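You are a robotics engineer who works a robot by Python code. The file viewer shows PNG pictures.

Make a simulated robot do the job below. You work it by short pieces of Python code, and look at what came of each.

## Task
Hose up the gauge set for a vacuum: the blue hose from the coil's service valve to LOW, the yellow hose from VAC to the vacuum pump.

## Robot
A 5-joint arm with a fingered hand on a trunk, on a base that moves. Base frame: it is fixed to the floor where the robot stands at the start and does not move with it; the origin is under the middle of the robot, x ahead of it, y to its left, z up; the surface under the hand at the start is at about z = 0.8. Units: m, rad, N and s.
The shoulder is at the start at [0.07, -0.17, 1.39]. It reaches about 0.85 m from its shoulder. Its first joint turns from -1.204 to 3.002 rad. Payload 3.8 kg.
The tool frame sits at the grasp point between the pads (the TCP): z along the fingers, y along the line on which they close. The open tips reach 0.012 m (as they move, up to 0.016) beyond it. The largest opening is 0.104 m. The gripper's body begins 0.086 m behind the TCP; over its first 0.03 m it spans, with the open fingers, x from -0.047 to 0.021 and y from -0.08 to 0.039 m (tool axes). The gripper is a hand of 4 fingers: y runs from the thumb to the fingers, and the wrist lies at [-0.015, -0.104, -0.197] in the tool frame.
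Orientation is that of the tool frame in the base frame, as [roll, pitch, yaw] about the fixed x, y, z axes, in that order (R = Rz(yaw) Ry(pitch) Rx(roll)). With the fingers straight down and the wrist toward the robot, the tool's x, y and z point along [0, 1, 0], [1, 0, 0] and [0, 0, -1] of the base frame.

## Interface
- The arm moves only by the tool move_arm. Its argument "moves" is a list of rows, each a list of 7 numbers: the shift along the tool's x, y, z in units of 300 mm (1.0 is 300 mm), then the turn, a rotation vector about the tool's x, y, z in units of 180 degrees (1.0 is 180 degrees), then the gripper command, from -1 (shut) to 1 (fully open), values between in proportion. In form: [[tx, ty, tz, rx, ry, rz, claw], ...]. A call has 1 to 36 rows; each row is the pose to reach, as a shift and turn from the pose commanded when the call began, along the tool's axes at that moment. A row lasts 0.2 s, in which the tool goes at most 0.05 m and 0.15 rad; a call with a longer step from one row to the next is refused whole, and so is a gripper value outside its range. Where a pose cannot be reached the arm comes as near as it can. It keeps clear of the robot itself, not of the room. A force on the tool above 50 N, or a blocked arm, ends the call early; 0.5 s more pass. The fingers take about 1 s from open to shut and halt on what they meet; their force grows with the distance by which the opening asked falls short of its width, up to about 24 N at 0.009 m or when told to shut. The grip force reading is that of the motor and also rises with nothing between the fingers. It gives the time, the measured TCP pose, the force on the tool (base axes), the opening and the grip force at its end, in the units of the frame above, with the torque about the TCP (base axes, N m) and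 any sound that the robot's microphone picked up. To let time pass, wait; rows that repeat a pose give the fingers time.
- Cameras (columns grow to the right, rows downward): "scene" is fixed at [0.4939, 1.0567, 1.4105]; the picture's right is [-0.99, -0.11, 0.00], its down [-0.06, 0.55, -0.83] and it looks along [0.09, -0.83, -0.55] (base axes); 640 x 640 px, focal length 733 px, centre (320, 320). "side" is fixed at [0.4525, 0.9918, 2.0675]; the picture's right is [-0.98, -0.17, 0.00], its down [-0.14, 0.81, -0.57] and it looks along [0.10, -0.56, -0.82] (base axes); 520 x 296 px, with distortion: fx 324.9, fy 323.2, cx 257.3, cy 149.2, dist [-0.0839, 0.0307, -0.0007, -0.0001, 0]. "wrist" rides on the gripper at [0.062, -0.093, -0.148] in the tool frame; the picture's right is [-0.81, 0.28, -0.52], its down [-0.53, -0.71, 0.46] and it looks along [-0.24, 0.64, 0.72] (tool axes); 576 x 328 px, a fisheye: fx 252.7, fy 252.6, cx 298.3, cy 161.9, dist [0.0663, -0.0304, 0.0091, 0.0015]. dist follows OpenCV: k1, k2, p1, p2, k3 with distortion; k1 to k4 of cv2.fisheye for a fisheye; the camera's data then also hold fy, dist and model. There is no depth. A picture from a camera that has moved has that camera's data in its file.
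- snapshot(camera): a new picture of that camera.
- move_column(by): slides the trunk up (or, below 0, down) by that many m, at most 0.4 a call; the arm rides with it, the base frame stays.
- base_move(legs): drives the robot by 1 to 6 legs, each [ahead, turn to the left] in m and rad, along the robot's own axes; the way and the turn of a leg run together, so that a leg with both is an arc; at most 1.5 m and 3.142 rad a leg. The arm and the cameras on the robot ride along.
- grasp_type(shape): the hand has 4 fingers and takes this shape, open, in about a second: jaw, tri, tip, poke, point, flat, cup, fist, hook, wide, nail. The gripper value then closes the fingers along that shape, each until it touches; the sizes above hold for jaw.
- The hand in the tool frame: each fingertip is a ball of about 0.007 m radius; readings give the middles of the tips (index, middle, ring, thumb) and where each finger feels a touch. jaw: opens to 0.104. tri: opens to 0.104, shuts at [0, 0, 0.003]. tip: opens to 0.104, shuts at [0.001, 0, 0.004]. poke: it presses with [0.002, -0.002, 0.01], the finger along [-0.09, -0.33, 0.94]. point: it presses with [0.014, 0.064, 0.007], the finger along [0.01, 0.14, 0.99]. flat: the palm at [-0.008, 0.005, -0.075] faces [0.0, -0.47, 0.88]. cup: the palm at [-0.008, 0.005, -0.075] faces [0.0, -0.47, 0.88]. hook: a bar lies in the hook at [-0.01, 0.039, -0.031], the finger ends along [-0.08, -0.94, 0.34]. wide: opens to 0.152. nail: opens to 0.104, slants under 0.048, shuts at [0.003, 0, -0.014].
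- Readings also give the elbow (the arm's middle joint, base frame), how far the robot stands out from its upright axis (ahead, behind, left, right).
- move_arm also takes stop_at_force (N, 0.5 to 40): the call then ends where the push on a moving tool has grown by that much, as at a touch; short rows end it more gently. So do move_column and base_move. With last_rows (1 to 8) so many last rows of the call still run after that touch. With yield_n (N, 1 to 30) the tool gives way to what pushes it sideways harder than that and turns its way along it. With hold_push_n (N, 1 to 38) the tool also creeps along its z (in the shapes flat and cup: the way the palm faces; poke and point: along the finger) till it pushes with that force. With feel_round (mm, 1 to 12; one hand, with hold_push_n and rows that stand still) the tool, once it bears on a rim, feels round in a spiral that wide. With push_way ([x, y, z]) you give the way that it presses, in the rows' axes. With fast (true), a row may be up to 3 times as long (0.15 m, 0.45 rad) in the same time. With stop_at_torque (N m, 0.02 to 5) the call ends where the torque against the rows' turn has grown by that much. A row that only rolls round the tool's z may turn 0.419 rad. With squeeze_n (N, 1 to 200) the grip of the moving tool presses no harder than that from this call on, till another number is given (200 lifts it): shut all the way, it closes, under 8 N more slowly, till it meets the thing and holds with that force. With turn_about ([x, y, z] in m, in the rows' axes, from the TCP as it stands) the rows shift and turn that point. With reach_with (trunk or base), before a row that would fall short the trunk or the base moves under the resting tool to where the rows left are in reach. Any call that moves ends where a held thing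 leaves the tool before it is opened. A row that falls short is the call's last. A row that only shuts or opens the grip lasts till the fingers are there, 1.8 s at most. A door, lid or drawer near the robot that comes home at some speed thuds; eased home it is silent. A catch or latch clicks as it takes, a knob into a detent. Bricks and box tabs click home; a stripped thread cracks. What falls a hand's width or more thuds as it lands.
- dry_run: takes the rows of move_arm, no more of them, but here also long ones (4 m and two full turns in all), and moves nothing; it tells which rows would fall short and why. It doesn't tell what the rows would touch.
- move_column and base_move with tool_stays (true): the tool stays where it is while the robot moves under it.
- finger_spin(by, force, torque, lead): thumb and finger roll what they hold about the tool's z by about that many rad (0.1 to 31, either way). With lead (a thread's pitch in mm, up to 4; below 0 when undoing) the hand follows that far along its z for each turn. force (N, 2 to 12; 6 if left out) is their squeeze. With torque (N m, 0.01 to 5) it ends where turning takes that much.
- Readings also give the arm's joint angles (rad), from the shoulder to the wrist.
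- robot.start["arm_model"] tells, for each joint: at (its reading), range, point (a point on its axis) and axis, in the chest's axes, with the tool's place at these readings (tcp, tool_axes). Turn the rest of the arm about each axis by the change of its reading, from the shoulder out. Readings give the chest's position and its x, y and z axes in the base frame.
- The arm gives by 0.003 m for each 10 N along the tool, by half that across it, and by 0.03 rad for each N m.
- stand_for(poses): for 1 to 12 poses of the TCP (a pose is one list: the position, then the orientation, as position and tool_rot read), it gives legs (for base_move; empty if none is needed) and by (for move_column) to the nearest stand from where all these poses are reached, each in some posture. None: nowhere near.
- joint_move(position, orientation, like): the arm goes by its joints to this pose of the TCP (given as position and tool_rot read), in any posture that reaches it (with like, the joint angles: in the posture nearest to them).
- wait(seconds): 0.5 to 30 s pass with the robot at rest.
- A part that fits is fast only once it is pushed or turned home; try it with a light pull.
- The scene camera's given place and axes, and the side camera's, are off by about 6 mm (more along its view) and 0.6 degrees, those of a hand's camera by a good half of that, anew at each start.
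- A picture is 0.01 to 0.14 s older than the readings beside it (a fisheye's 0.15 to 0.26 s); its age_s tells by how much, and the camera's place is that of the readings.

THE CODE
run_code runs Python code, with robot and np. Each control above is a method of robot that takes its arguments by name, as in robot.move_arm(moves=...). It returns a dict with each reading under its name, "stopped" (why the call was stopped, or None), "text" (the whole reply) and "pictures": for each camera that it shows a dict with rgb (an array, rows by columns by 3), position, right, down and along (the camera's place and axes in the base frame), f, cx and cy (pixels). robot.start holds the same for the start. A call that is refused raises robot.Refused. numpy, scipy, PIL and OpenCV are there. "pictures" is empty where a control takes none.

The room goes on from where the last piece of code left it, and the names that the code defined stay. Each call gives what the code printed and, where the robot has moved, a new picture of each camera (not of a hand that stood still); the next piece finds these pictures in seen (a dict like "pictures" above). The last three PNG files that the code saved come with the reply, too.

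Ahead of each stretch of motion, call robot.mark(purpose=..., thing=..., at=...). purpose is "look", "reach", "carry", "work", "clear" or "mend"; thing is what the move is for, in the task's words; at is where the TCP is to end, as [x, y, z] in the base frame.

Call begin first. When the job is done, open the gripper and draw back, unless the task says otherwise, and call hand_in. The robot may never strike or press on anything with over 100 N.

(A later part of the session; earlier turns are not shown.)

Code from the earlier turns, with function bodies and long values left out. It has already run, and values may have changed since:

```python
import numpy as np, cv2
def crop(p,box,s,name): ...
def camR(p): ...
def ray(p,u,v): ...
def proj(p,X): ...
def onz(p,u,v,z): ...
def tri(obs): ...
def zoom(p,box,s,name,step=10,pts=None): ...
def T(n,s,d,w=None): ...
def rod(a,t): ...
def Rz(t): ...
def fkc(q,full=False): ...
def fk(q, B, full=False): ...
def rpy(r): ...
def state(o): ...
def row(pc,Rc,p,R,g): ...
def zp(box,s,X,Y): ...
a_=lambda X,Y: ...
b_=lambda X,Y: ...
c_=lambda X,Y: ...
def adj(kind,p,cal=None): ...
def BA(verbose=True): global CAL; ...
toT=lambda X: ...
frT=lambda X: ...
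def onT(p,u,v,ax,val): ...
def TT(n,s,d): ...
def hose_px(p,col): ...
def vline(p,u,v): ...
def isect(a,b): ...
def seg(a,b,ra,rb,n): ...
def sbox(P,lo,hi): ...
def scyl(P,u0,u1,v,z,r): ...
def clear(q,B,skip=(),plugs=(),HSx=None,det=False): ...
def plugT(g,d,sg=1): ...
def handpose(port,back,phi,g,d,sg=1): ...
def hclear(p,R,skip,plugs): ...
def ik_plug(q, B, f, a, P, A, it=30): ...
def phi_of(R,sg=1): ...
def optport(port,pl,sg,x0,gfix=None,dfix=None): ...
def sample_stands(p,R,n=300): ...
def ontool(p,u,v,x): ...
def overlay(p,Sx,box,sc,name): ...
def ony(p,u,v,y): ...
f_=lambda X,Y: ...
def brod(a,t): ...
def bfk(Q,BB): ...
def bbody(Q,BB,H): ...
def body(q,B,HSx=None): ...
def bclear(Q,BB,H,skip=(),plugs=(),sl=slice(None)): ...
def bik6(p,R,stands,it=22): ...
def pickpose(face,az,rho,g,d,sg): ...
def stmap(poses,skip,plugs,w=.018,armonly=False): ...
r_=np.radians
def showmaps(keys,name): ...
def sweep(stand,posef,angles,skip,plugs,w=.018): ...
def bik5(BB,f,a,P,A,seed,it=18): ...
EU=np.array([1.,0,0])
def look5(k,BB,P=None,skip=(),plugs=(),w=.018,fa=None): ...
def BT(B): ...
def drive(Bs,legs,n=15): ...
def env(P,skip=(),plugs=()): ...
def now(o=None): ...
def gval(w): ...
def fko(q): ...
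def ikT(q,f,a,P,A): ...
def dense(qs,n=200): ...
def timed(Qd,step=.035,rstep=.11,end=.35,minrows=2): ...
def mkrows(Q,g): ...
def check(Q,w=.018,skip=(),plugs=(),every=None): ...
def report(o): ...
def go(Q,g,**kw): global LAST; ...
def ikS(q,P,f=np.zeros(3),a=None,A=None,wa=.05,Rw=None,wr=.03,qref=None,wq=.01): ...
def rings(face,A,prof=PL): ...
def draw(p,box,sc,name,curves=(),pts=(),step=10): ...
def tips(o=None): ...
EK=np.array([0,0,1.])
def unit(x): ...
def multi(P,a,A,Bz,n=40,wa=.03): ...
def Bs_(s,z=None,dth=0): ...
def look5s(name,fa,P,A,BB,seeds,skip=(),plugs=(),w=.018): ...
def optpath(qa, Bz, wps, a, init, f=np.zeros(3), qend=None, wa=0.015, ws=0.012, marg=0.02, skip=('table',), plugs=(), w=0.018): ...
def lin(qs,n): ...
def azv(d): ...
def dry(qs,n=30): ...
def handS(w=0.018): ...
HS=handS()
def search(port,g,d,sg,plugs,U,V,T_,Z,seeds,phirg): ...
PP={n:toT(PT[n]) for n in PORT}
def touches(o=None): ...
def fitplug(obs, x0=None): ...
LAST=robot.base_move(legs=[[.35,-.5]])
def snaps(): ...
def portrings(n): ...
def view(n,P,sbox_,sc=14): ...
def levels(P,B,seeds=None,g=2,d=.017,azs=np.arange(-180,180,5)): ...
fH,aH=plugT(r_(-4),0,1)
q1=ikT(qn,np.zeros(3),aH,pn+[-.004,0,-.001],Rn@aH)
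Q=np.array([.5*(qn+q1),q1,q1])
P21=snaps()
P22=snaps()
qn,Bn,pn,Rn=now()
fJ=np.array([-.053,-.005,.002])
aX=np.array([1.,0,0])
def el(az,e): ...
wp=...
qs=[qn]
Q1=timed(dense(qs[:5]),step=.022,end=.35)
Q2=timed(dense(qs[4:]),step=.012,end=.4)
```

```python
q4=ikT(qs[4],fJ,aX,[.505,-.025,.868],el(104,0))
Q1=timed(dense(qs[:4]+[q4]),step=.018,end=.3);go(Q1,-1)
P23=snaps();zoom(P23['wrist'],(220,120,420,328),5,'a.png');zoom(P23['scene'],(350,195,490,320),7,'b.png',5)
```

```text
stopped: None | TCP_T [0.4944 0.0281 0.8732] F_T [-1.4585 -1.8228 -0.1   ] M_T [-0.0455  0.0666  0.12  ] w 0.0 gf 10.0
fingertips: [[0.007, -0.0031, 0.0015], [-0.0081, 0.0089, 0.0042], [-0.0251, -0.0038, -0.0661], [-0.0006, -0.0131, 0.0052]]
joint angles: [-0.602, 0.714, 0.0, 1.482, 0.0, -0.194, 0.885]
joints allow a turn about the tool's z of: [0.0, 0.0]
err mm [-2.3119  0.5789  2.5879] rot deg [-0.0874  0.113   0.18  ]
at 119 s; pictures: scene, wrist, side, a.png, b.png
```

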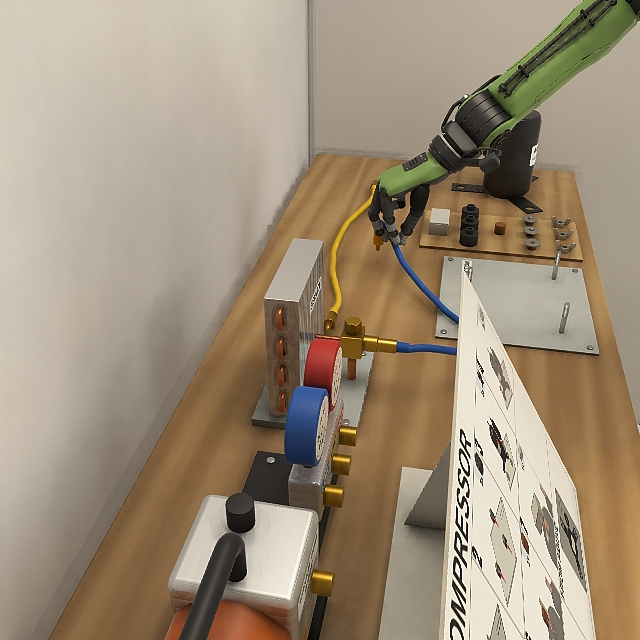

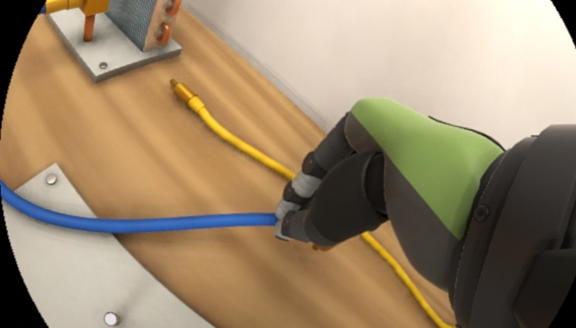

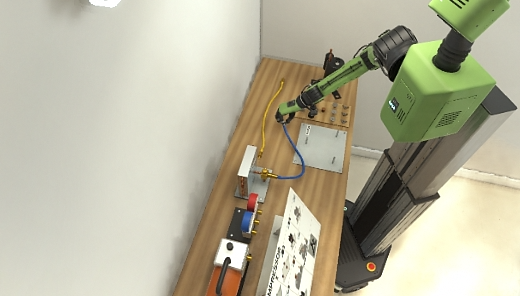

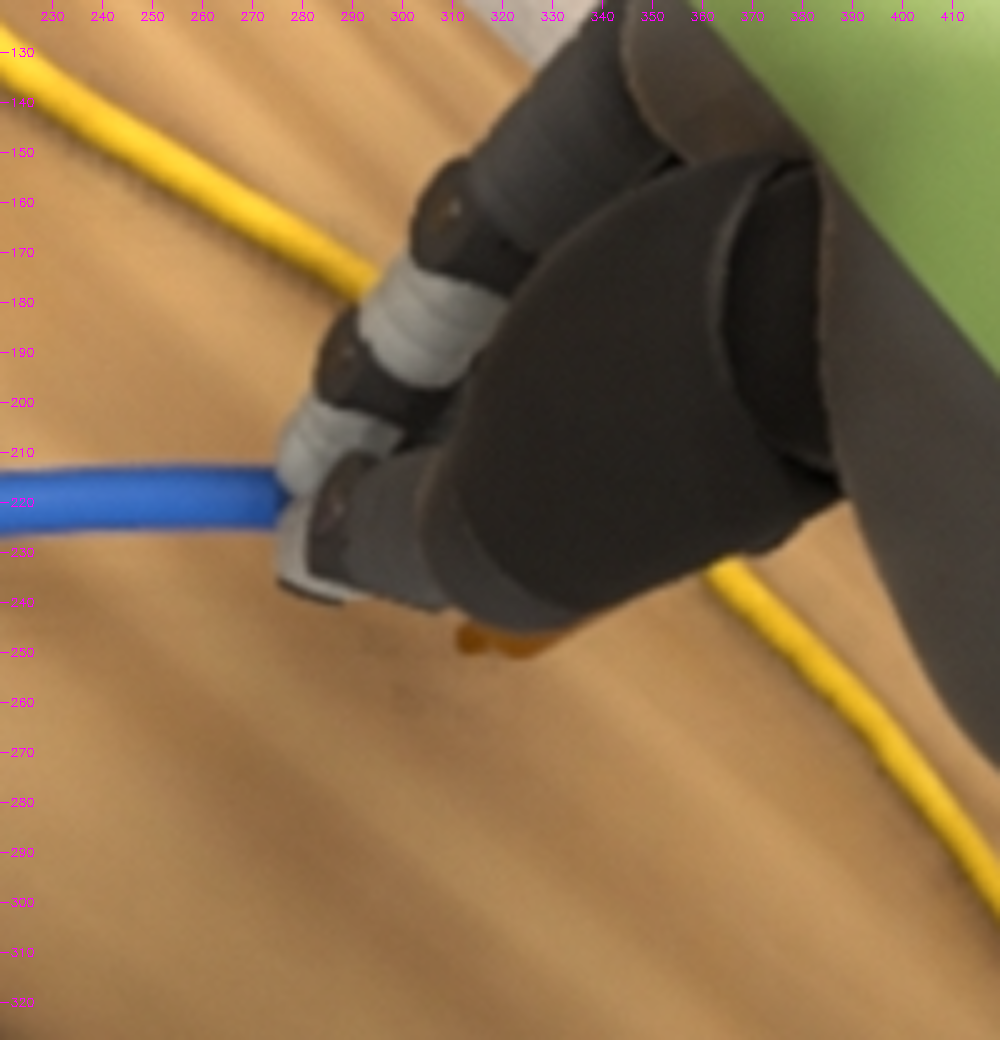

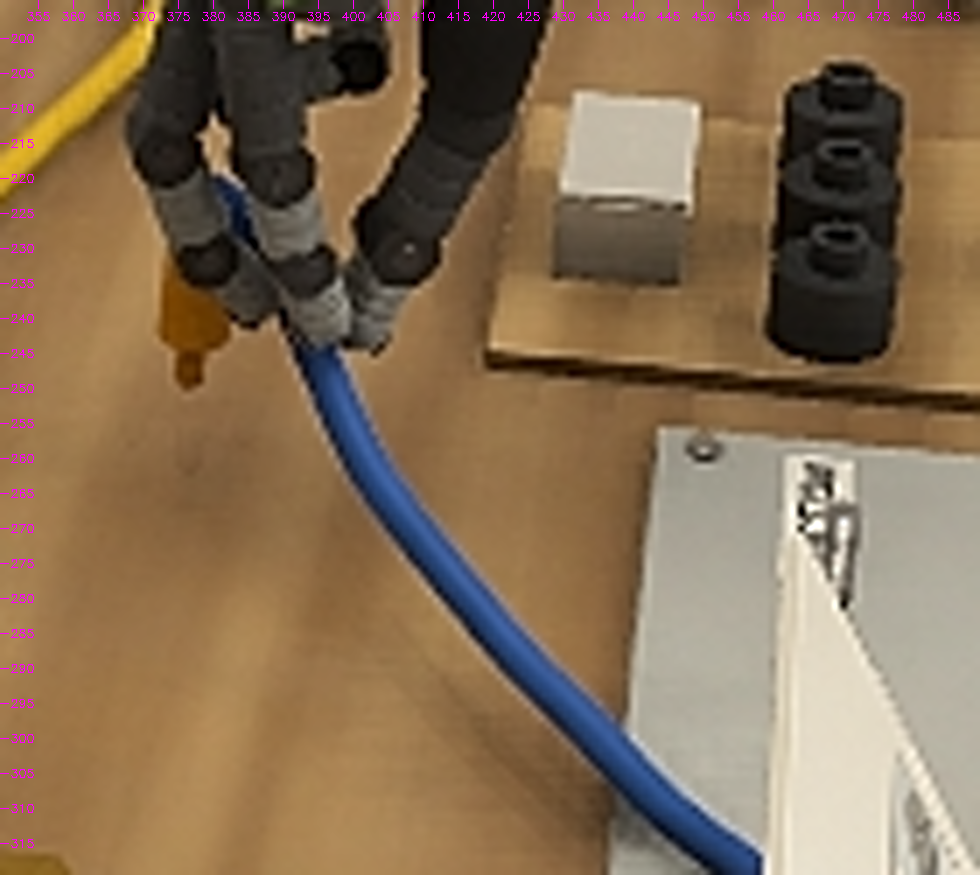

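```python
S=adj('S',P23['scene']);W=adj('W',P23['wrist'])
X,e=tri([(W,311.5,248),(S,376.5,249.5)]);print('tip',toT(X),e)
tipA=toT(X);print(onT(S,377,261,2,.8))
for z in (.87,.88,.885): print(np.round(onT(S,378,221,2,z),4))
qn,Bn,pn,Rn=now()
for uv in [(276,219),(220,221),(160,225)]:
    best=[]
    sc=np.array([(393,243),(397,254),(402,264),(410,275),(420,287),(430,297),(440,306),(450,314)])
    for z in np.arange(.805,.89,.001):
        X=onT(W,*uv,2,z);p=proj(S,frT(X));best.append((abs(p[0]-np.interp(p[1],sc[:,1],sc[:,0])),z,X,p))
    b=min(best,key=lambda b:b[0]);print(uv,np.round(b[2],4),np.round(b[3],1),round(b[0],2))
```

```text
tip [ 0.5234 -0.0206  0.82  ] [array([ 1.1, -0.8]), array([0.5, 0.6])]
[ 0.5223 -0.0185  0.8   ]
[ 0.5252 -0.0303  0.87  ]
[ 0.523  -0.0097  0.88  ]
[0.5219 0.0006 0.885 ]
(276, 219) [0.4911 0.0326 0.859 ] [393.7 245.9] 0.32
(220, 221) [0.4699 0.0626 0.838 ] [404.2 267.4] 0.35
(160, 225) [0.4402 0.0935 0.823 ] [420.6 287.2] 0.41
at 119 s; pictures: none, as the robot has not moved
```

```python
A0=Rn@aX;qs=[qn]
for d,az in (([0,0,-.011],104),([-.005,.001,-.018],104),([-.02,.005,-.024],105),([-.04,.009,-.035],105),([-.057,.013,-.046],106),([-.067,.015,-.051],106)):
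    qs.append(ikT(qs[-1],np.zeros(3),aX,pn+d,el(az,0)))
p,R=fko(qs[-1]);print(p,np.round([(p+R@np.array(t)) for t in LAST['fingertips']],4))
Q2=timed(dense(qs),step=.011,end=.5);print(len(Q2));go(Q2,-1)
P24=snaps();zoom(P24['wrist'],(220,120,420,328),5,'a.png');zoom(P24['scene'],(350,215,490,320),7,'b.png',5)
```

```text
[0.4274 0.0431 0.8222] [[0.4226 0.0491 0.8205]
 [0.4385 0.0379 0.8187]
 [0.4261 0.0167 0.8879]
 [0.4154 0.0391 0.8161]]
10
stopped: None | TCP_T [0.4288 0.0451 0.8254] F_T [ 1.1171 -1.415   5.4   ] M_T [-0.004   0.0498  0.08  ] w 0.0 gf 10.0
fingertips: [[0.007, -0.0031, 0.0015], [-0.0077, 0.0105, 0.0072], [-0.0251, -0.0038, -0.0661], [0.0005, -0.01, 0.0042]]
joint angles: [-0.613, 0.555, 0.0, 1.398, 0.0, -0.11, 0.714]
joints allow a turn about the tool's z of: [0.0, 0.0]
err mm [1.3261 1.9877 3.2   ] rot deg [ 0.4835 -0.4347  0.2411]
at 124 s; pictures: scene, wrist, side, a.png, b.png
```

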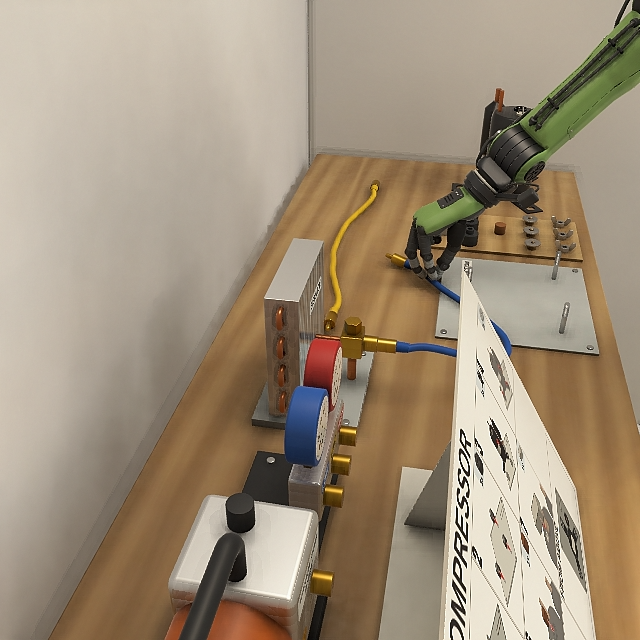

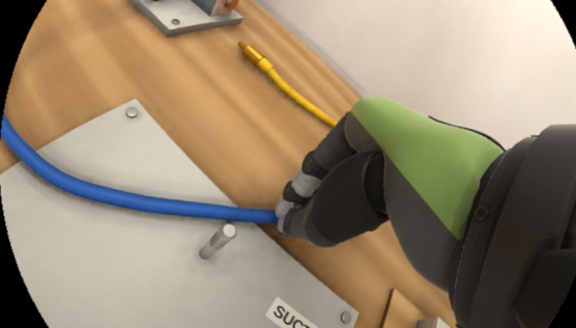

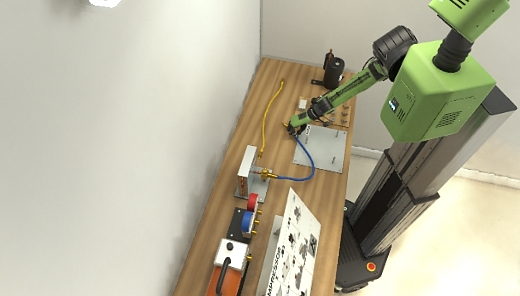

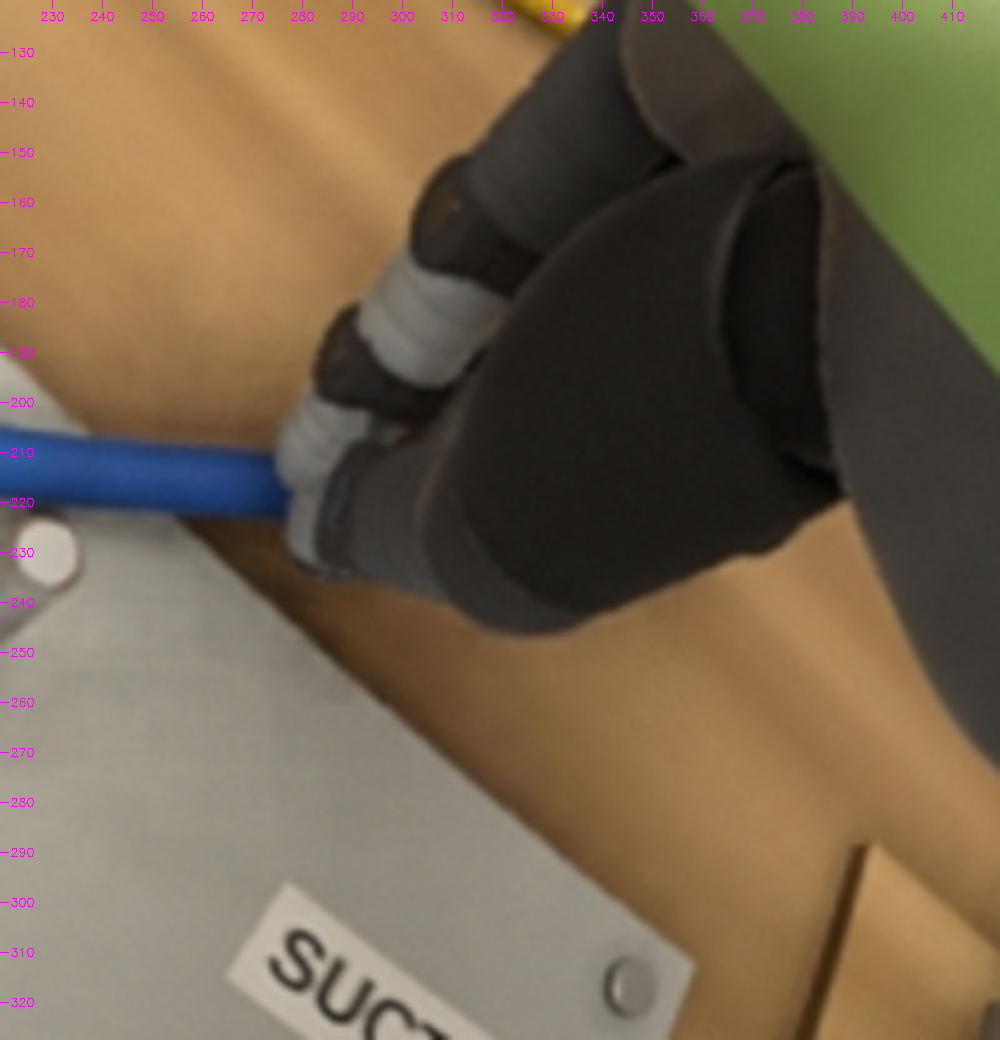

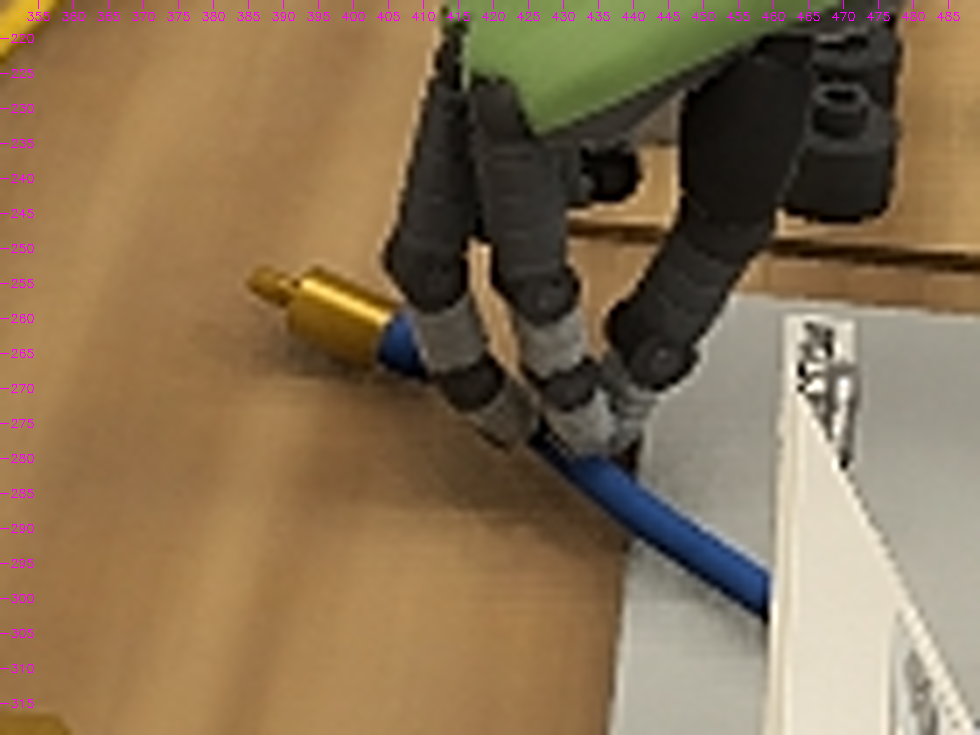

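```python
S=adj('S',P24['scene']);D=adj('D',P24['side'])
pts=[onT(S,*uv,2,.809) for uv in [(385.3,254.5),(392.3,257.3),(405,263.3)]];print(np.round(pts,4));d=pts[0]-pts[2];print(np.degrees(np.arctan2(d[1],d[0])),np.linalg.norm(d))
zoom(P24['side'],(275,110,325,160),16,'a.png',5)
qn,Bn,pn,Rn=now()
for g in (-6,-2,2,6):
    f,a=plugT(r_(g),.017,1)
    for az in (-45,-35,-25,-15):
        Q,ok,roll,sv=bik5(np.array([Bn]),f,a,np.array([.495,-.03,.809]),azv(az),[0,.44,1.,-1.5,2.3],30);print(g,az,ok,np.round(roll,1),np.round(Q,2),np.round(sv,3))
```

```text
[[ 0.5095 -0.0279  0.809 ]
 [ 0.4966 -0.0203  0.809 ]
 [ 0.4732 -0.0034  0.809 ]]
-33.98440765708232 0.04383745633625132
-6 -45 [ True] [-5.2] [[ 0.24  0.43  0.61 -1.5   2.65]] [0.048]
-6 -35 [ True] [-1.9] [[ 0.07  0.44  0.87 -1.49  2.57]] [0.069]
-6 -25 [ True] [1.1] [[-0.05  0.46  1.03 -1.43  2.47]] [0.085]
-6 -15 [ True] [3.5] [[-0.14  0.48  1.13 -1.34  2.36]] [0.097]
-2 -45 [ True] [-6.6] [[ 0.35  0.43  0.41 -1.45  2.58]] [0.034]
-2 -35 [ True] [-4.2] [[ 0.15  0.44  0.75 -1.5   2.5 ]] [0.06]
-2 -25 [ True] [-1.1] [[ 0.02  0.46  0.94 -1.46  2.4 ]] [0.078]
-2 -15 [ True] [1.5] [[-0.08  0.48  1.06 -1.39  2.3 ]] [0.092]
2 -45 [False] [-4.] [[ 0.52  0.45  0.08 -1.27  2.49]] [0.012]
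2 -35 [ True] [-5.7] [[ 0.24  0.44  0.6  -1.49  2.43]] [0.048]
2 -25 [ True] [-2.9] [[ 0.09  0.45  0.84 -1.48  2.34]] [0.069]
2 -15 [ True] [-0.1] [[-0.02  0.47  0.99 -1.43  2.23]] [0.084]
6 -45 [False] [16.7] [[ 0.51  0.46  0.39 -1.45  2.5 ]] [0.006]
6 -35 [ True] [-6.2] [[ 0.35  0.45  0.4  -1.44  2.36]] [0.032]
6 -25 [ True] [-4.1] [[ 0.16  0.45  0.72 -1.49  2.27]] [0.058]
6 -15 [ True] [-1.3] [[ 0.04  0.47  0.9  -1.45  2.17]] [0.075]
at 124 s; pictures: a.png
```

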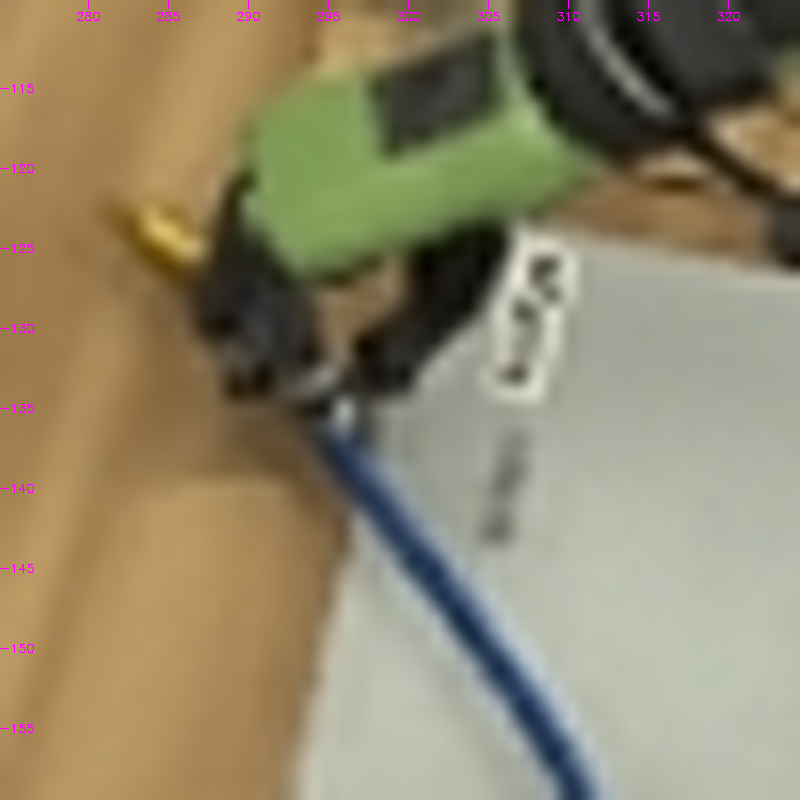

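```python
fP,aP=plugT(r_(1),.017,1)
qh=ikT(np.array([0,.46,1.,-1.45,2.3]),fP,aP,[.496,-.018,.858],azv(-20))
q1=ikT(qn,np.zeros(3),aX,pn+[0,0,.001],Rn@aX)
q2=ikT(q1,np.zeros(3),aX,pn+[.001,-.001,.025],el(102,0))
qm=.5*(q2+qh);qm=ikT(qm,np.zeros(3),aX,[.458,.012,.878],el(45,0))
Q=np.vstack([q1,timed(dense([q1,q2,qm,qh]),step=.03,rstep=.13)])
check(Q,.032,skip=('table','studs'),plugs=('valve',),every=2)
robot.mark(purpose='reach',thing='free plug of the blue hose',at=[float(x) for x in frT([.48,-.012,.812])])
go(Q,gval(.030),squeeze_n=200)
P25=snaps();zoom(P25['wrist'],(200,140,380,300),6,'a.png');zoom(P25['scene'],(370,225,450,295),12,'b.png',5)
```

```text
[0.429 0.045 0.826] [-0.62  0.56  1.4  -0.11  0.72] (0.0976, 'tray', 30)
    [0.429 0.042 0.85 ] [-0.66  0.62  1.56 -0.34  0.85] (0.1027, 'tray', 30)
    [0.424 0.029 0.851] [-0.65  0.62  1.61 -0.56  1.04] (0.0836, 'tray', 29)
    [0.429 0.022 0.858] [-0.62  0.63  1.65 -0.76  1.25] (0.0746, 'tray', 29)
    [0.443 0.018 0.868] [-0.58  0.63  1.68 -0.94  1.45] (0.0746, 'tray', 29)
    [0.459 0.011 0.879] [-0.52  0.63  1.68 -1.11  1.65] (0.0729, 'tray', 10)
    [ 0.47  -0.     0.883] [-0.44  0.62  1.65 -1.27  1.82] (0.0656, 'tray', 10)
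    [ 0.477 -0.013  0.881] [-0.35  0.6   1.56 -1.41  1.97] (0.0559, 'tray', 10)
    [ 0.48  -0.02   0.874] [-0.25  0.56  1.45 -1.53  2.11] (0.0467, 'tray', 10)
    [ 0.481 -0.019  0.866] [-0.13  0.52  1.3  -1.63  2.24] (0.0429, 'tray', 10)
    [ 0.48  -0.012  0.861] [-0.05  0.49  1.2  -1.69  2.31] (0.0468, 'tray', 10)
rows 21 min clear (0.0429, 'tray', 10) at 18 end (0.0468, 'tray', 10)
stopped: None | TCP_T [ 0.4796 -0.0133  0.8569] F_T [-1.0289  0.3185  0.    ] M_T [ 0.0207 -0.0084  0.01  ] w 0.0316 gf 0.1
fingertips: [[0.0097, 0.023, 0.004], [-0.0077, 0.0226, 0.0033], [-0.0256, -0.0074, -0.0564], [-0.0001, -0.0228, 0.0032]]
joint angles: [-0.044, 0.489, 0.0, 1.185, 0.0, -1.684, 2.318]
joints allow a turn about the tool's z of: [0.0, 0.0]
err mm [-0.5346 -1.2674 -4.0926] rot deg [-0.0375  0.1108 -0.426 ]
at 130 s; pictures: scene, wrist, side, a.png, b.png
```

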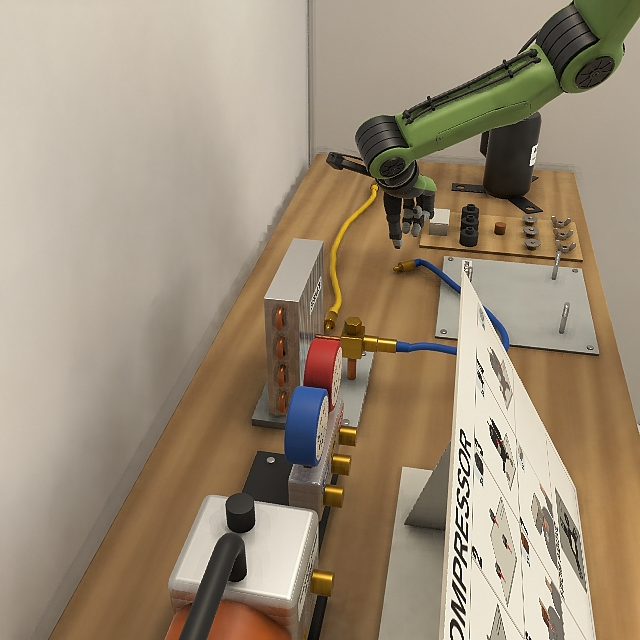

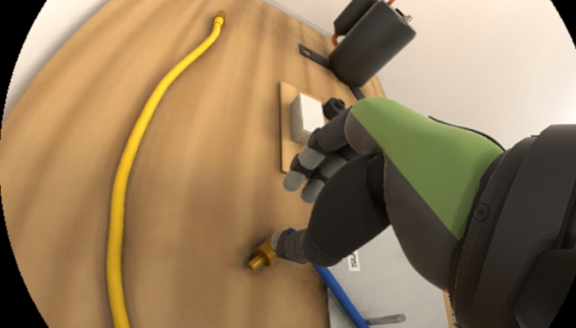

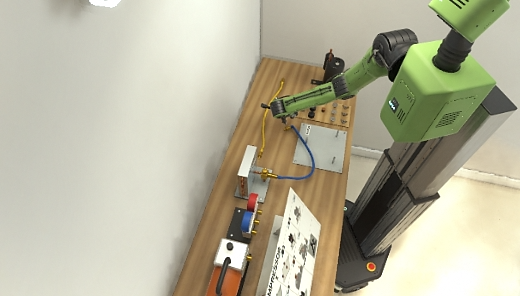

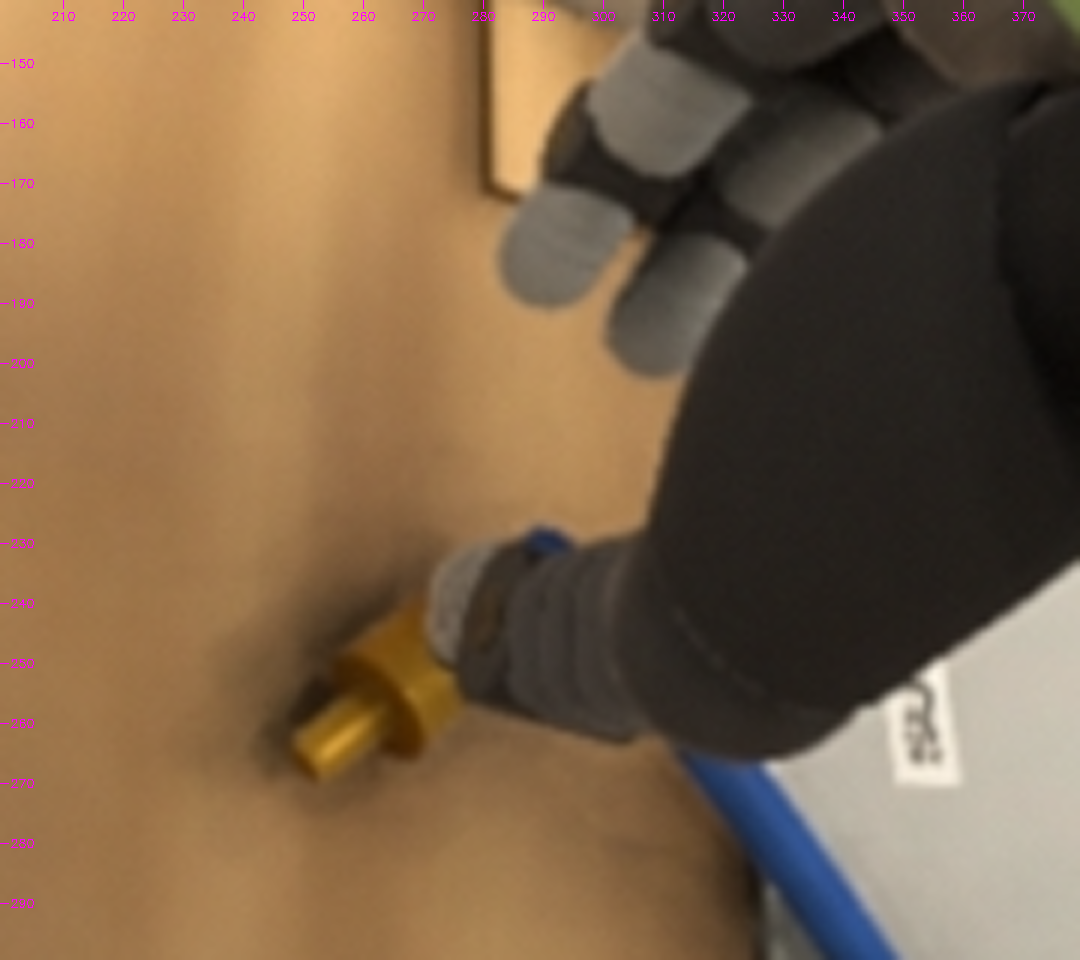

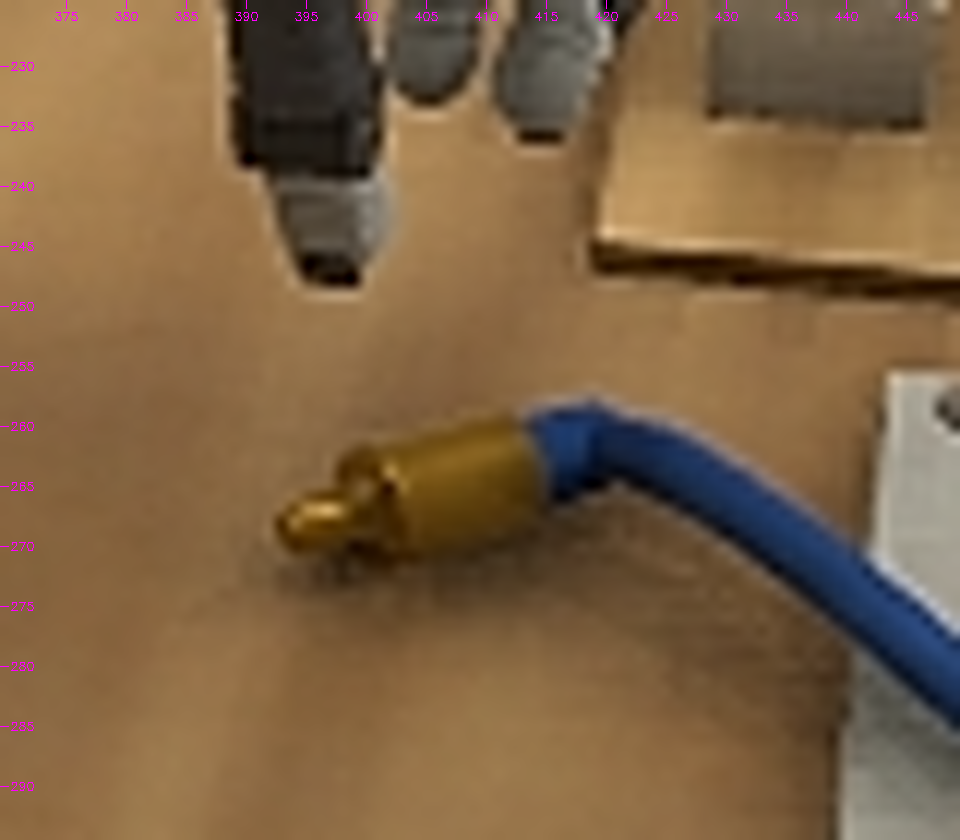

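```python
S=adj('S',P25['scene']);W=adj('W',P25['wrist']);D=adj('D',P25['side'])
t1=toT(tri([(W,250.5,266),(S,393.5,268.3)])[0]);f1=toT(tri([(W,262.5,257),(S,400.3,266.5)])[0]);print(t1,f1,unit(t1-f1),np.linalg.norm(t1-f1))
for z in (.809,.812,.816):print(z,np.round([onT(S,*uv,2,z) for uv in [(413,263.3),(419.5,261)]],4))
print(onT(W,250.5,266,2,.809),onT(W,262.5,257,2,.809),onT(W,291,231,2,.812))
qn,Bn,pn,Rn=now()
for B in [Bn,Bs_(0,dth=.3),Bs_(0,dth=.59),np.array([-.01,.34,1.48,1.1])]:
  for g in (0,):
    f,a=plugT(r_(g),.017,1)
    for az in (0,10,20,30,40,50):
        Q,ok,roll,sv=bik5(np.array([B]),f,a,np.array([.485,.005,.809]),azv(az),[-.3,.5,1.2,-1.,2.],30);print(np.round(B,2),g,az,ok,np.round(roll,1),np.round(Q,2),np.round(sv,3))
```

```text
[0.4915 0.018  0.8085] [0.4808 0.0093 0.8084] [0.7765 0.63   0.0125] 0.013730454654508357
0.809 [[ 0.4599 -0.0061  0.809 ]
 [ 0.4498 -0.0162  0.809 ]]
0.812 [[ 0.4597 -0.0006  0.812 ]
 [ 0.4496 -0.0107  0.812 ]]
0.816 [[ 0.4593  0.0066  0.816 ]
 [ 0.4493 -0.0034  0.816 ]]
[0.4931 0.0186 0.809 ] [0.4824 0.01   0.809 ] [ 0.4551 -0.0161  0.812 ]
[0.03 0.28 1.48 0.51] 0 0 [ True] [6.4] [[-0.19  0.46  1.24 -1.33  2.11]] [0.11]
[0.03 0.28 1.48 0.51] 0 10 [ True] [7.6] [[-0.24  0.48  1.28 -1.23  1.98]] [0.116]
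[0.03 0.28 1.48 0.51] 0 20 [ True] [8.3] [[-0.29  0.5   1.31 -1.13  1.85]] [0.119]
[0.03 0.28 1.48 0.51] 0 30 [ True] [8.5] [[-0.32  0.52  1.32 -1.03  1.72]] [0.121]
[0.03 0.28 1.48 0.51] 0 40 [ True] [8.3] [[-0.35  0.54  1.32 -0.93  1.59]] [0.118]
[0.03 0.28 1.48 0.51] 0 50 [ True] [7.5] [[-0.38  0.55  1.32 -0.82  1.45]] [0.112]
[0.03 0.28 1.48 0.81] 0 0 [ True] [-7.7] [[-0.36  0.52  1.18 -1.41  2.42]] [0.097]
[0.03 0.28 1.48 0.81] 0 10 [ True] [-3.5] [[-0.46  0.55  1.27 -1.28  2.34]] [0.104]
[0.03 0.28 1.48 0.81] 0 20 [ True] [-0.] [[-0.54  0.58  1.31 -1.13  2.25]] [0.105]
[0.03 0.28 1.48 0.81] 0 30 [ True] [2.8] [[-0.6   0.61  1.33 -0.99  2.15]] [0.103]
[0.03 0.28 1.48 0.81] 0 40 [ True] [5.1] [[-0.65  0.64  1.33 -0.84  2.04]] [0.101]
[0.03 0.28 1.48 0.81] 0 50 [ True] [6.7] [[-0.68  0.66  1.31 -0.7   1.92]] [0.098]
[0.03 0.28 1.48 1.1 ] 0 0 [ True] [-24.1] [[-0.39  0.49  0.91 -1.48  2.62]] [0.071]
[0.03 0.28 1.48 1.1 ] 0 10 [ True] [-16.3] [[-0.57  0.51  1.12 -1.34  2.6 ]] [0.085]
[0.03 0.28 1.48 1.1 ] 0 20 [ True] [-8.5] [[-0.71  0.55  1.23 -1.14  2.55]] [0.085]
[0.03 0.28 1.48 1.1 ] 0 30 [ True] [-1.6] [[-0.81  0.59  1.26 -0.92  2.48]] [0.079]
[0.03 0.28 1.48 1.1 ] 0 40 [ True] [4.1] [[-0.87  0.62  1.25 -0.71  2.39]] [0.076]
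[0.03 0.28 1.48 1.1 ] 0 50 [ True] [8.3] [[-0.91  0.64  1.2  -0.53  2.27]] [0.076]
[-0.01  0.34  1.48  1.1 ] 0 0 [ True] [-24.8] [[-0.26  0.55  0.49 -1.18  2.53]] [0.042]
[-0.01  0.34  1.48  1.1 ] 0 10 [ True] [-19.5] [[-0.48  0.56  0.79 -1.14  2.54]] [0.069]
[-0.01  0.34  1.48  1.1 ] 0 20 [ True] [-12.5] [[-0.63  0.59  0.94 -0.97  2.51]] [0.086]
[-0.01  0.34  1.48  1.1 ] 0 30 [ True] [-5.4] [[-0.74  0.62  0.98 -0.75  2.45]] [0.078]
[-0.01  0.34  1.48  1.1 ] 0 40 [ True] [0.6] [[-0.8   0.64  0.94 -0.52  2.36]] [0.068]
[-0.01  0.34  1.48  1.1 ] 0 50 [ True] [5.] [[-0.81  0.66  0.87 -0.31  2.22]] [0.062]
at 130 s; pictures: none, as the robot has not moved
```

```python
FA=np.array([.4815,.0095,.8087]);AA=azv(39)
out=search('LOW',2,.018,1,('valve',),np.arange(-.12,.05,.02),np.arange(.2,.5,.02),np.arange(.8,1.5,.1),[1.40,1.44,1.48],[[.4,.22,.9,-1.7,2.5]],(-10,40))
out.sort(key=lambda o:-o[0]);print(len(out))
f,a=plugT(r_(1),.017,1)
for o in out[:40]:
    Q,ok,roll,sv=bik5(np.array([o[1]]),f,a,FA,AA,[-.8,.64,.94,-.5,2.36],30)
    f2,a2=plugT(r_(2),.018,1)
    print(round(o[0],4),np.round(o[1],2),np.round(o[2],2),'phi %.1f %.1f sv %.3f'%o[3:],clear(o[2],o[1],('LOW',),(),HS,True)[:3],'| pick',ok[0],np.round(roll[0],1))
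```

```text
1254
0.0043 [-0.12  0.42  1.48  0.9 ] [ 0.57  0.26  0.62 -1.45  2.28] phi 18.3 18.0 sv 0.044 [(0.0044, 'pVAC', 2), (0.0139, 'g1', 8), (0.0144, 'g2', 34)] | pick False -4.7
0.0042 [-0.1   0.42  1.48  0.9 ] [ 0.48  0.25  0.78 -1.52  2.31] phi 18.0 18.2 sv 0.058 [(0.0045, 'pVAC', 2), (0.0139, 'g1', 8), (0.0144, 'board', 53)] | pick False -1.9
0.0041 [-0.06  0.34  1.48  1.  ] [ 0.5   0.2   0.77 -1.54  2.43] phi 19.1 19.6 sv 0.053 [(0.0041, 'pVAC', 2), (0.0139, 'g1', 8), (0.0144, 'g2', 34)] | pick True -3.6
0.0041 [-0.1   0.32  1.44  1.  ] [ 0.65  0.23  0.65 -1.56  2.39] phi 19.2 19.2 sv 0.044 [(0.0041, 'pVAC', 2), (0.0139, 'g1', 8), (0.0144, 'g2', 34)] | pick True -8.8
0.004 [0.   0.28 1.48 1.1 ] [ 0.45  0.15  0.87 -1.6   2.57] phi 19.5 20.7 sv 0.053 [(0.004, 'pVAC', 2), (0.0139, 'g1', 8), (0.0144, 'g2', 34)] | pick True 0.5
0.004 [-0.1   0.34  1.48  1.  ] [ 0.69  0.24  0.4  -1.35  2.38] phi 19.5 19.0 sv 0.025 [(0.004, 'pVAC', 2), (0.0139, 'g1', 8), (0.0144, 'g2', 34)] | pick True -5.4
0.004 [-0.08  0.34  1.48  1.  ] [ 0.58  0.22  0.62 -1.47  2.41] phi 18.9 19.1 sv 0.042 [(0.0042, 'pVAC', 2), (0.0139, 'g1', 8), (0.0144, 'g2', 34)] | pick True -4.6
0.0039 [-0.04  0.34  1.48  1.  ] [ 0.43  0.18  0.9  -1.59  2.46] phi 19.7 20.5 sv 0.061 [(0.0039, 'pVAC', 2), (0.0139, 'g1', 8), (0.0144, 'g2', 34)] | pick True -2.4
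0.0039 [-0.1   0.4   1.48  0.9 ] [ 0.52  0.23  0.72 -1.48  2.32] phi 19.7 19.9 sv 0.052 [(0.0039, 'pVAC', 2), (0.0139, 'g1', 8), (0.0144, 'g2', 34)] | pick False -4.7
0.0039 [-0.12  0.32  1.44  1.  ] [ 0.75  0.25  0.45 -1.45  2.36] phi 19.8 19.2 sv 0.029 [(0.0039, 'pVAC', 2), (0.0139, 'g1', 8), (0.0144, 'g2', 34)] | pick True -9.6
0.0039 [-0.08  0.4   1.48  0.9 ] [ 0.45  0.21  0.86 -1.55  2.34] phi 19.9 20.3 sv 0.063 [(0.0039, 'pVAC', 2), (0.0139, 'g1', 8), (0.0144, 'board', 53)] | pick True -4.4
0.0038 [-0.12  0.4   1.48  0.9 ] [ 0.62  0.25  0.54 -1.39  2.29] phi 20.0 19.7 sv 0.037 [(0.0038, 'pVAC', 2), (0.0139, 'g1', 8), (0.0144, 'g2', 34)] | pick False -4.5
0.0038 [-0.02  0.36  1.48  1.  ] [ 0.33  0.18  1.06 -1.66  2.47] phi 18.9 20.0 sv 0.071 [(0.0042, 'pVAC', 2), (0.0117, 'board', 54), (0.0139, 'g1', 8)] | pick True -1.1
0.0038 [-0.12  0.48  1.48  0.8 ] [ 0.47  0.26  0.79 -1.5   2.21] phi 18.9 18.9 sv 0.061 [(0.0042, 'pVAC', 2), (0.0132, 'board', 53), (0.0139, 'g1', 8)] | pick False -5.1
0.0038 [-0.02  0.26  1.44  1.1 ] [ 0.53  0.17  0.88 -1.7   2.55] phi 19.1 20.1 sv 0.054 [(0.0041, 'pVAC', 2), (0.0106, 'board', 54), (0.0139, 'g1', 8)] | pick True -4.2
0.0038 [-0.04  0.26  1.48  1.1 ] [ 0.67  0.18  0.46 -1.4   2.52] phi 20.2 20.3 sv 0.026 [(0.0038, 'pVAC', 2), (0.0139, 'g1', 8), (0.0144, 'g2', 34)] | pick True -2.6
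0.0038 [-0.04  0.24  1.44  1.1 ] [ 0.65  0.17  0.66 -1.58  2.53] phi 20.3 20.8 sv 0.040 [(0.0038, 'pVAC', 2), (0.0139, 'g1', 8), (0.0144, 'g2', 34)] | pick True -5.8
0.0038 [-0.06  0.24  1.44  1.1 ] [ 0.74  0.2   0.49 -1.49  2.5 ] phi 20.3 20.2 sv 0.029 [(0.0038, 'pVAC', 2), (0.0139, 'g1', 8), (0.0144, 'g2', 34)] | pick True -7.3
0.0038 [-0.1   0.24  1.4   1.1 ] [ 0.85  0.25  0.4  -1.52  2.44] phi 19.7 19.0 sv 0.026 [(0.0039, 'pVAC', 2), (0.0139, 'g1', 8), (0.0144, 'g2', 34)] | pick True -14.1
0.0037 [-0.02  0.26  1.48  1.1 ] [ 0.58  0.16  0.64 -1.49  2.55] phi 20.4 21.1 sv 0.039 [(0.0037, 'pVAC', 2), (0.0139, 'g1', 8), (0.0144, 'g2', 34)] | pick True -1.1
0.0037 [-0.12  0.46  1.48  0.8 ] [ 0.51  0.24  0.74 -1.47  2.21] phi 20.5 20.5 sv 0.056 [(0.0037, 'pVAC', 2), (0.0139, 'g1', 8), (0.0144, 'g2', 34)] | pick False -4.2
0.0037 [-0.02  0.34  1.48  1.  ] [ 0.37  0.16  1.01 -1.62  2.48] phi 20.6 21.7 sv 0.067 [(0.0037, 'pVAC', 2), (0.0138, 'board', 54), (0.0139, 'g1', 8)] | pick True -0.9
0.0037 [-0.06  0.22  1.4   1.1 ] [ 0.74  0.19  0.65 -1.64  2.51] phi 20.7 20.9 sv 0.040 [(0.0037, 'pVAC', 2), (0.0128, 'board', 54), (0.0139, 'g1', 8)] | pick True -11.1
0.0037 [-0.04  0.36  1.48  1.  ] [ 0.39  0.2   0.95 -1.63  2.45] phi 17.9 18.8 sv 0.066 [(0.0045, 'pVAC', 2), (0.0139, 'g1', 8), (0.0143, 'board', 53)] | pick True -2.5
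0.0036 [-0.08  0.32  1.48  1.  ] [ 0.64  0.2   0.51 -1.4   2.41] phi 20.8 20.8 sv 0.032 [(0.0036, 'pVAC', 2), (0.0139, 'g1', 8), (0.0144, 'g2', 34)] | pick True -4.4
0.0036 [-0.06  0.32  1.48  1.  ] [ 0.55  0.18  0.69 -1.49  2.44] phi 20.8 21.3 sv 0.046 [(0.0036, 'pVAC', 2), (0.0139, 'g1', 8), (0.0144, 'g2', 34)] | pick True -3.4
0.0036 [-0.02  0.24  1.44  1.1 ] [ 0.58  0.15  0.8  -1.64  2.55] phi 20.9 21.8 sv 0.048 [(0.0036, 'pVAC', 2), (0.0139, 'g1', 8), (0.0144, 'board', 54)] | pick True -4.1
0.0036 [-0.08  0.3   1.44  1.  ] [ 0.62  0.19  0.71 -1.58  2.42] phi 20.9 21.3 sv 0.048 [(0.0036, 'pVAC', 2), (0.0139, 'g1', 8), (0.0144, 'g2', 34)] | pick True -7.5
0.0036 [0.   0.36 1.48 1.  ] [ 0.27  0.15  1.15 -1.68  2.49] phi 20.1 21.5 sv 0.075 [(0.0038, 'pVAC', 2), (0.0095, 'board', 54), (0.0139, 'g1', 8)] | pick True 0.5
0.0036 [-0.08  0.22  1.4   1.1 ] [ 0.83  0.21  0.46 -1.54  2.48] phi 21.0 20.7 sv 0.028 [(0.0036, 'pVAC', 2), (0.0139, 'g1', 8), (0.0144, 'g2', 34)] | pick True -12.5
0.0036 [-0.06  0.4   1.48  0.9 ] [ 0.38  0.19  0.98 -1.59  2.36] phi 20.4 21.1 sv 0.072 [(0.0037, 'pVAC', 2), (0.0132, 'board', 53), (0.0139, 'g1', 8)] | pick True -3.6
0.0036 [-0.1   0.3   1.44  1.  ] [ 0.71  0.22  0.54 -1.49  2.39] phi 21.0 20.9 sv 0.035 [(0.0036, 'pVAC', 2), (0.0139, 'g1', 8), (0.0144, 'g2', 34)] | pick True -8.5
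0.0035 [-0.02  0.28  1.48  1.1 ] [ 0.52  0.17  0.74 -1.55  2.55] phi 18.6 19.4 sv 0.046 [(0.0043, 'pVAC', 2), (0.0139, 'g1', 8), (0.0144, 'g2', 34)] | pick True -1.2
0.0035 [0.   0.26 1.48 1.1 ] [ 0.5   0.14  0.79 -1.55  2.57] phi 21.2 22.4 sv 0.047 [(0.0035, 'pVAC', 2), (0.0139, 'g1', 8), (0.0144, 'g2', 34)] | pick True 0.6
0.0035 [-0.12  0.34  1.44  1.  ] [ 0.68  0.27  0.56 -1.53  2.35] phi 17.8 17.4 sv 0.039 [(0.0045, 'pVAC', 2), (0.0139, 'g1', 8), (0.0144, 'g2', 34)] | pick True -9.8
0.0035 [-0.1   0.46  1.48  0.8 ] [ 0.43  0.22  0.88 -1.53  2.24] phi 20.5 20.8 sv 0.068 [(0.0037, 'pVAC', 2), (0.0127, 'board', 53), (0.0139, 'g1', 8)] | pick False -4.1
0.0035 [-0.12  0.44  1.48  0.9 ] [ 0.52  0.28  0.69 -1.49  2.28] phi 16.6 16.4 sv 0.051 [(0.005, 'pVAC', 2), (0.0139, 'g1', 8), (0.0144, 'g2', 34)] | pick False -5.4
0.0035 [-0.04  0.32  1.48  1.  ] [ 0.47  0.16  0.83 -1.54  2.46] phi 21.4 22.2 sv 0.056 [(0.0035, 'pVAC', 2), (0.0139, 'g1', 8), (0.0144, 'g2', 34)] | pick True -2.1
0.0035 [-0.1   0.38  1.48  0.9 ] [ 0.57  0.21  0.64 -1.44  2.32] phi 21.4 21.5 sv 0.045 [(0.0035, 'pVAC', 2), (0.0139, 'g1', 8), (0.0144, 'g2', 34)] | pick True -4.7
0.0035 [-0.04  0.26  1.44  1.1 ] [ 0.59  0.19  0.76 -1.65  2.52] phi 18.5 19.0 sv 0.048 [(0.0043, 'pVAC', 2), (0.0139, 'g1', 8), (0.0144, 'g2', 34)] | pick True -6.0
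at 130 s; pictures: none, as the robot has not moved
```

```python
f2,a2=plugT(r_(2),.018,1);f,a=plugT(r_(1),.017,1)
for L in (-.03,-.04,-.05,-.06,-.08):
    for t in (.55,.6,.65,.7):
        B=drive(Bn,[(L,t)])[-1]
        Q,ok,roll,sv=bik5(np.array([B]),f2,a2,PP['LOW'],EU,[.45,.15,.87,-1.6,2.57],30)
        Qp,okp,rollp,svp=bik5(np.array([B]),f,a,FA,AA,[-.8,.64,.94,-.5,2.36],30)
        print(L,t,np.round(B,3),'col %.3f'%(B[0]-.06*np.cos(B[3])+.14*np.sin(B[3])),ok[0],np.round(Q[0],2),'phi %.1f sv %.3f'%(roll[0],sv[0]),[c[:2] for c in clear(Q[0],B,('LOW',),(),HS,True)[:4] if c[1] in('pVAC','board')],'| pick',okp[0],np.round(rollp[0],1),np.round(Qp[0],2))
```

```text
-0.03 0.55 [0.008 0.256 1.477 1.062] col 0.101 True [ 0.47  0.1   0.87 -1.54  2.56] phi 24.8 sv 0.052 [(0.002, 'pVAC')] | pick True 1.5 [-0.77  0.62  1.28 -0.87  2.31]
-0.03 0.6 [0.009 0.256 1.477 1.112] col 0.108 True [ 0.48  0.13  0.83 -1.57  2.59] phi 21.0 sv 0.049 [(0.0036, 'pVAC')] | pick True 1.2 [-0.81  0.61  1.27 -0.85  2.36]
-0.03 0.65 [0.009 0.255 1.477 1.162] col 0.114 True [ 0.51  0.16  0.78 -1.61  2.61] phi 17.1 sv 0.045 [(0.0048, 'pVAC')] | pick True 0.8 [-0.84  0.6   1.25 -0.83  2.42]
-0.03 0.7 [0.01  0.255 1.477 1.212] col 0.120 True [ 0.53  0.19  0.7  -1.63  2.64] phi 13.1 sv 0.041 [(0.0062, 'pVAC'), (0.0161, 'board')] | pick True 0.5 [-0.87  0.59  1.23 -0.81  2.47]
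-0.04 0.55 [0.001 0.249 1.477 1.062] col 0.094 True [ 0.51  0.1   0.8  -1.5   2.56] phi 24.9 sv 0.047 [(0.002, 'pVAC')] | pick True 1.0 [-0.75  0.62  1.28 -0.89  2.3 ]
-0.04 0.6 [0.002 0.249 1.477 1.112] col 0.101 True [ 0.53  0.13  0.76 -1.54  2.58] phi 21.2 sv 0.044 [(0.0035, 'pVAC')] | pick True 0.6 [-0.79  0.62  1.27 -0.87  2.35]
-0.04 0.65 [0.003 0.248 1.477 1.162] col 0.108 True [ 0.55  0.17  0.7  -1.57  2.61] phi 17.5 sv 0.040 [(0.0046, 'pVAC')] | pick True 0.2 [-0.82  0.6   1.25 -0.86  2.41]
-0.04 0.7 [0.004 0.248 1.477 1.212] col 0.114 True [ 0.58  0.2   0.63 -1.59  2.63] phi 13.7 sv 0.036 [(0.006, 'pVAC')] | pick True -0.2 [-0.85  0.59  1.24 -0.84  2.46]
-0.05 0.55 [-0.006  0.242  1.477  1.062] col 0.087 True [ 0.56  0.1   0.71 -1.47  2.55] phi 25.0 sv 0.042 [(0.0019, 'pVAC')] | pick True 0.5 [-0.73  0.62  1.27 -0.91  2.28]
-0.05 0.6 [-0.005  0.242  1.477  1.112] col 0.094 True [ 0.57  0.14  0.67 -1.5   2.58] phi 21.5 sv 0.039 [(0.0034, 'pVAC')] | pick True 0.0 [-0.76  0.62  1.26 -0.89  2.34]
-0.05 0.65 [-0.004  0.241  1.477  1.162] col 0.101 True [ 0.6   0.17  0.62 -1.52  2.6 ] phi 18.0 sv 0.035 [(0.0045, 'pVAC')] | pick True -0.4 [-0.8   0.61  1.25 -0.88  2.4 ]
-0.05 0.7 [-0.003  0.24   1.477  1.212] col 0.107 True [ 0.63  0.2   0.54 -1.54  2.62] phi 14.5 sv 0.031 [(0.0057, 'pVAC')] | pick True -0.9 [-0.83  0.59  1.24 -0.87  2.45]
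-0.06 0.55 [-0.013  0.235  1.477  1.062] col 0.080 True [ 0.61  0.11  0.62 -1.42  2.55] phi 25.2 sv 0.035 [(0.0018, 'pVAC')] | pick True 0.1 [-0.7   0.63  1.27 -0.92  2.27]
-0.06 0.6 [-0.011  0.234  1.477  1.112] col 0.088 True [ 0.63  0.14  0.58 -1.45  2.57] phi 21.9 sv 0.032 [(0.0033, 'pVAC')] | pick True -0.5 [-0.74  0.62  1.26 -0.91  2.33]
-0.06 0.65 [-0.01   0.234  1.477  1.162] col 0.094 True [ 0.65  0.17  0.51 -1.47  2.59] phi 18.6 sv 0.029 [(0.0043, 'pVAC')] | pick True -1.0 [-0.77  0.61  1.25 -0.9   2.39]
-0.06 0.7 [-0.009  0.233  1.477  1.212] col 0.101 True [ 0.68  0.2   0.43 -1.47  2.61] phi 15.4 sv 0.025 [(0.0054, 'pVAC')] | pick True -1.5 [-0.81  0.6   1.24 -0.89  2.44]
-0.08 0.55 [-0.027  0.221  1.477  1.062] col 0.067 True [ 0.77  0.11  0.31 -1.25  2.53] phi 26.2 sv 0.013 [(0.0015, 'pVAC')] | pick True -0.7 [-0.65  0.63  1.25 -0.96  2.24]
-0.08 0.6 [-0.025  0.22   1.477  1.112] col 0.074 True [ 0.79  0.15  0.25 -1.26  2.55] phi 23.5 sv 0.010 [(0.0026, 'pVAC')] | pick True -1.4 [-0.69  0.62  1.25 -0.95  2.3 ]
-0.08 0.65 [-0.023  0.219  1.477  1.162] col 0.081 False [ 0.86  0.18  0.08 -1.2   2.56] phi 21.7 sv 0.001 [(0.0039, 'pVAC')] | pick True -2.1 [-0.73  0.61  1.24 -0.94  2.36]
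-0.08 0.7 [-0.022  0.218  1.477  1.212] col 0.088 False [ 0.89  0.22  0.08 -1.18  2.58] phi 23.7 sv 0.002 [] | pick True -2.7 [-0.76  0.6   1.23 -0.94  2.42]
at 130 s; pictures: none, as the robot has not moved
```

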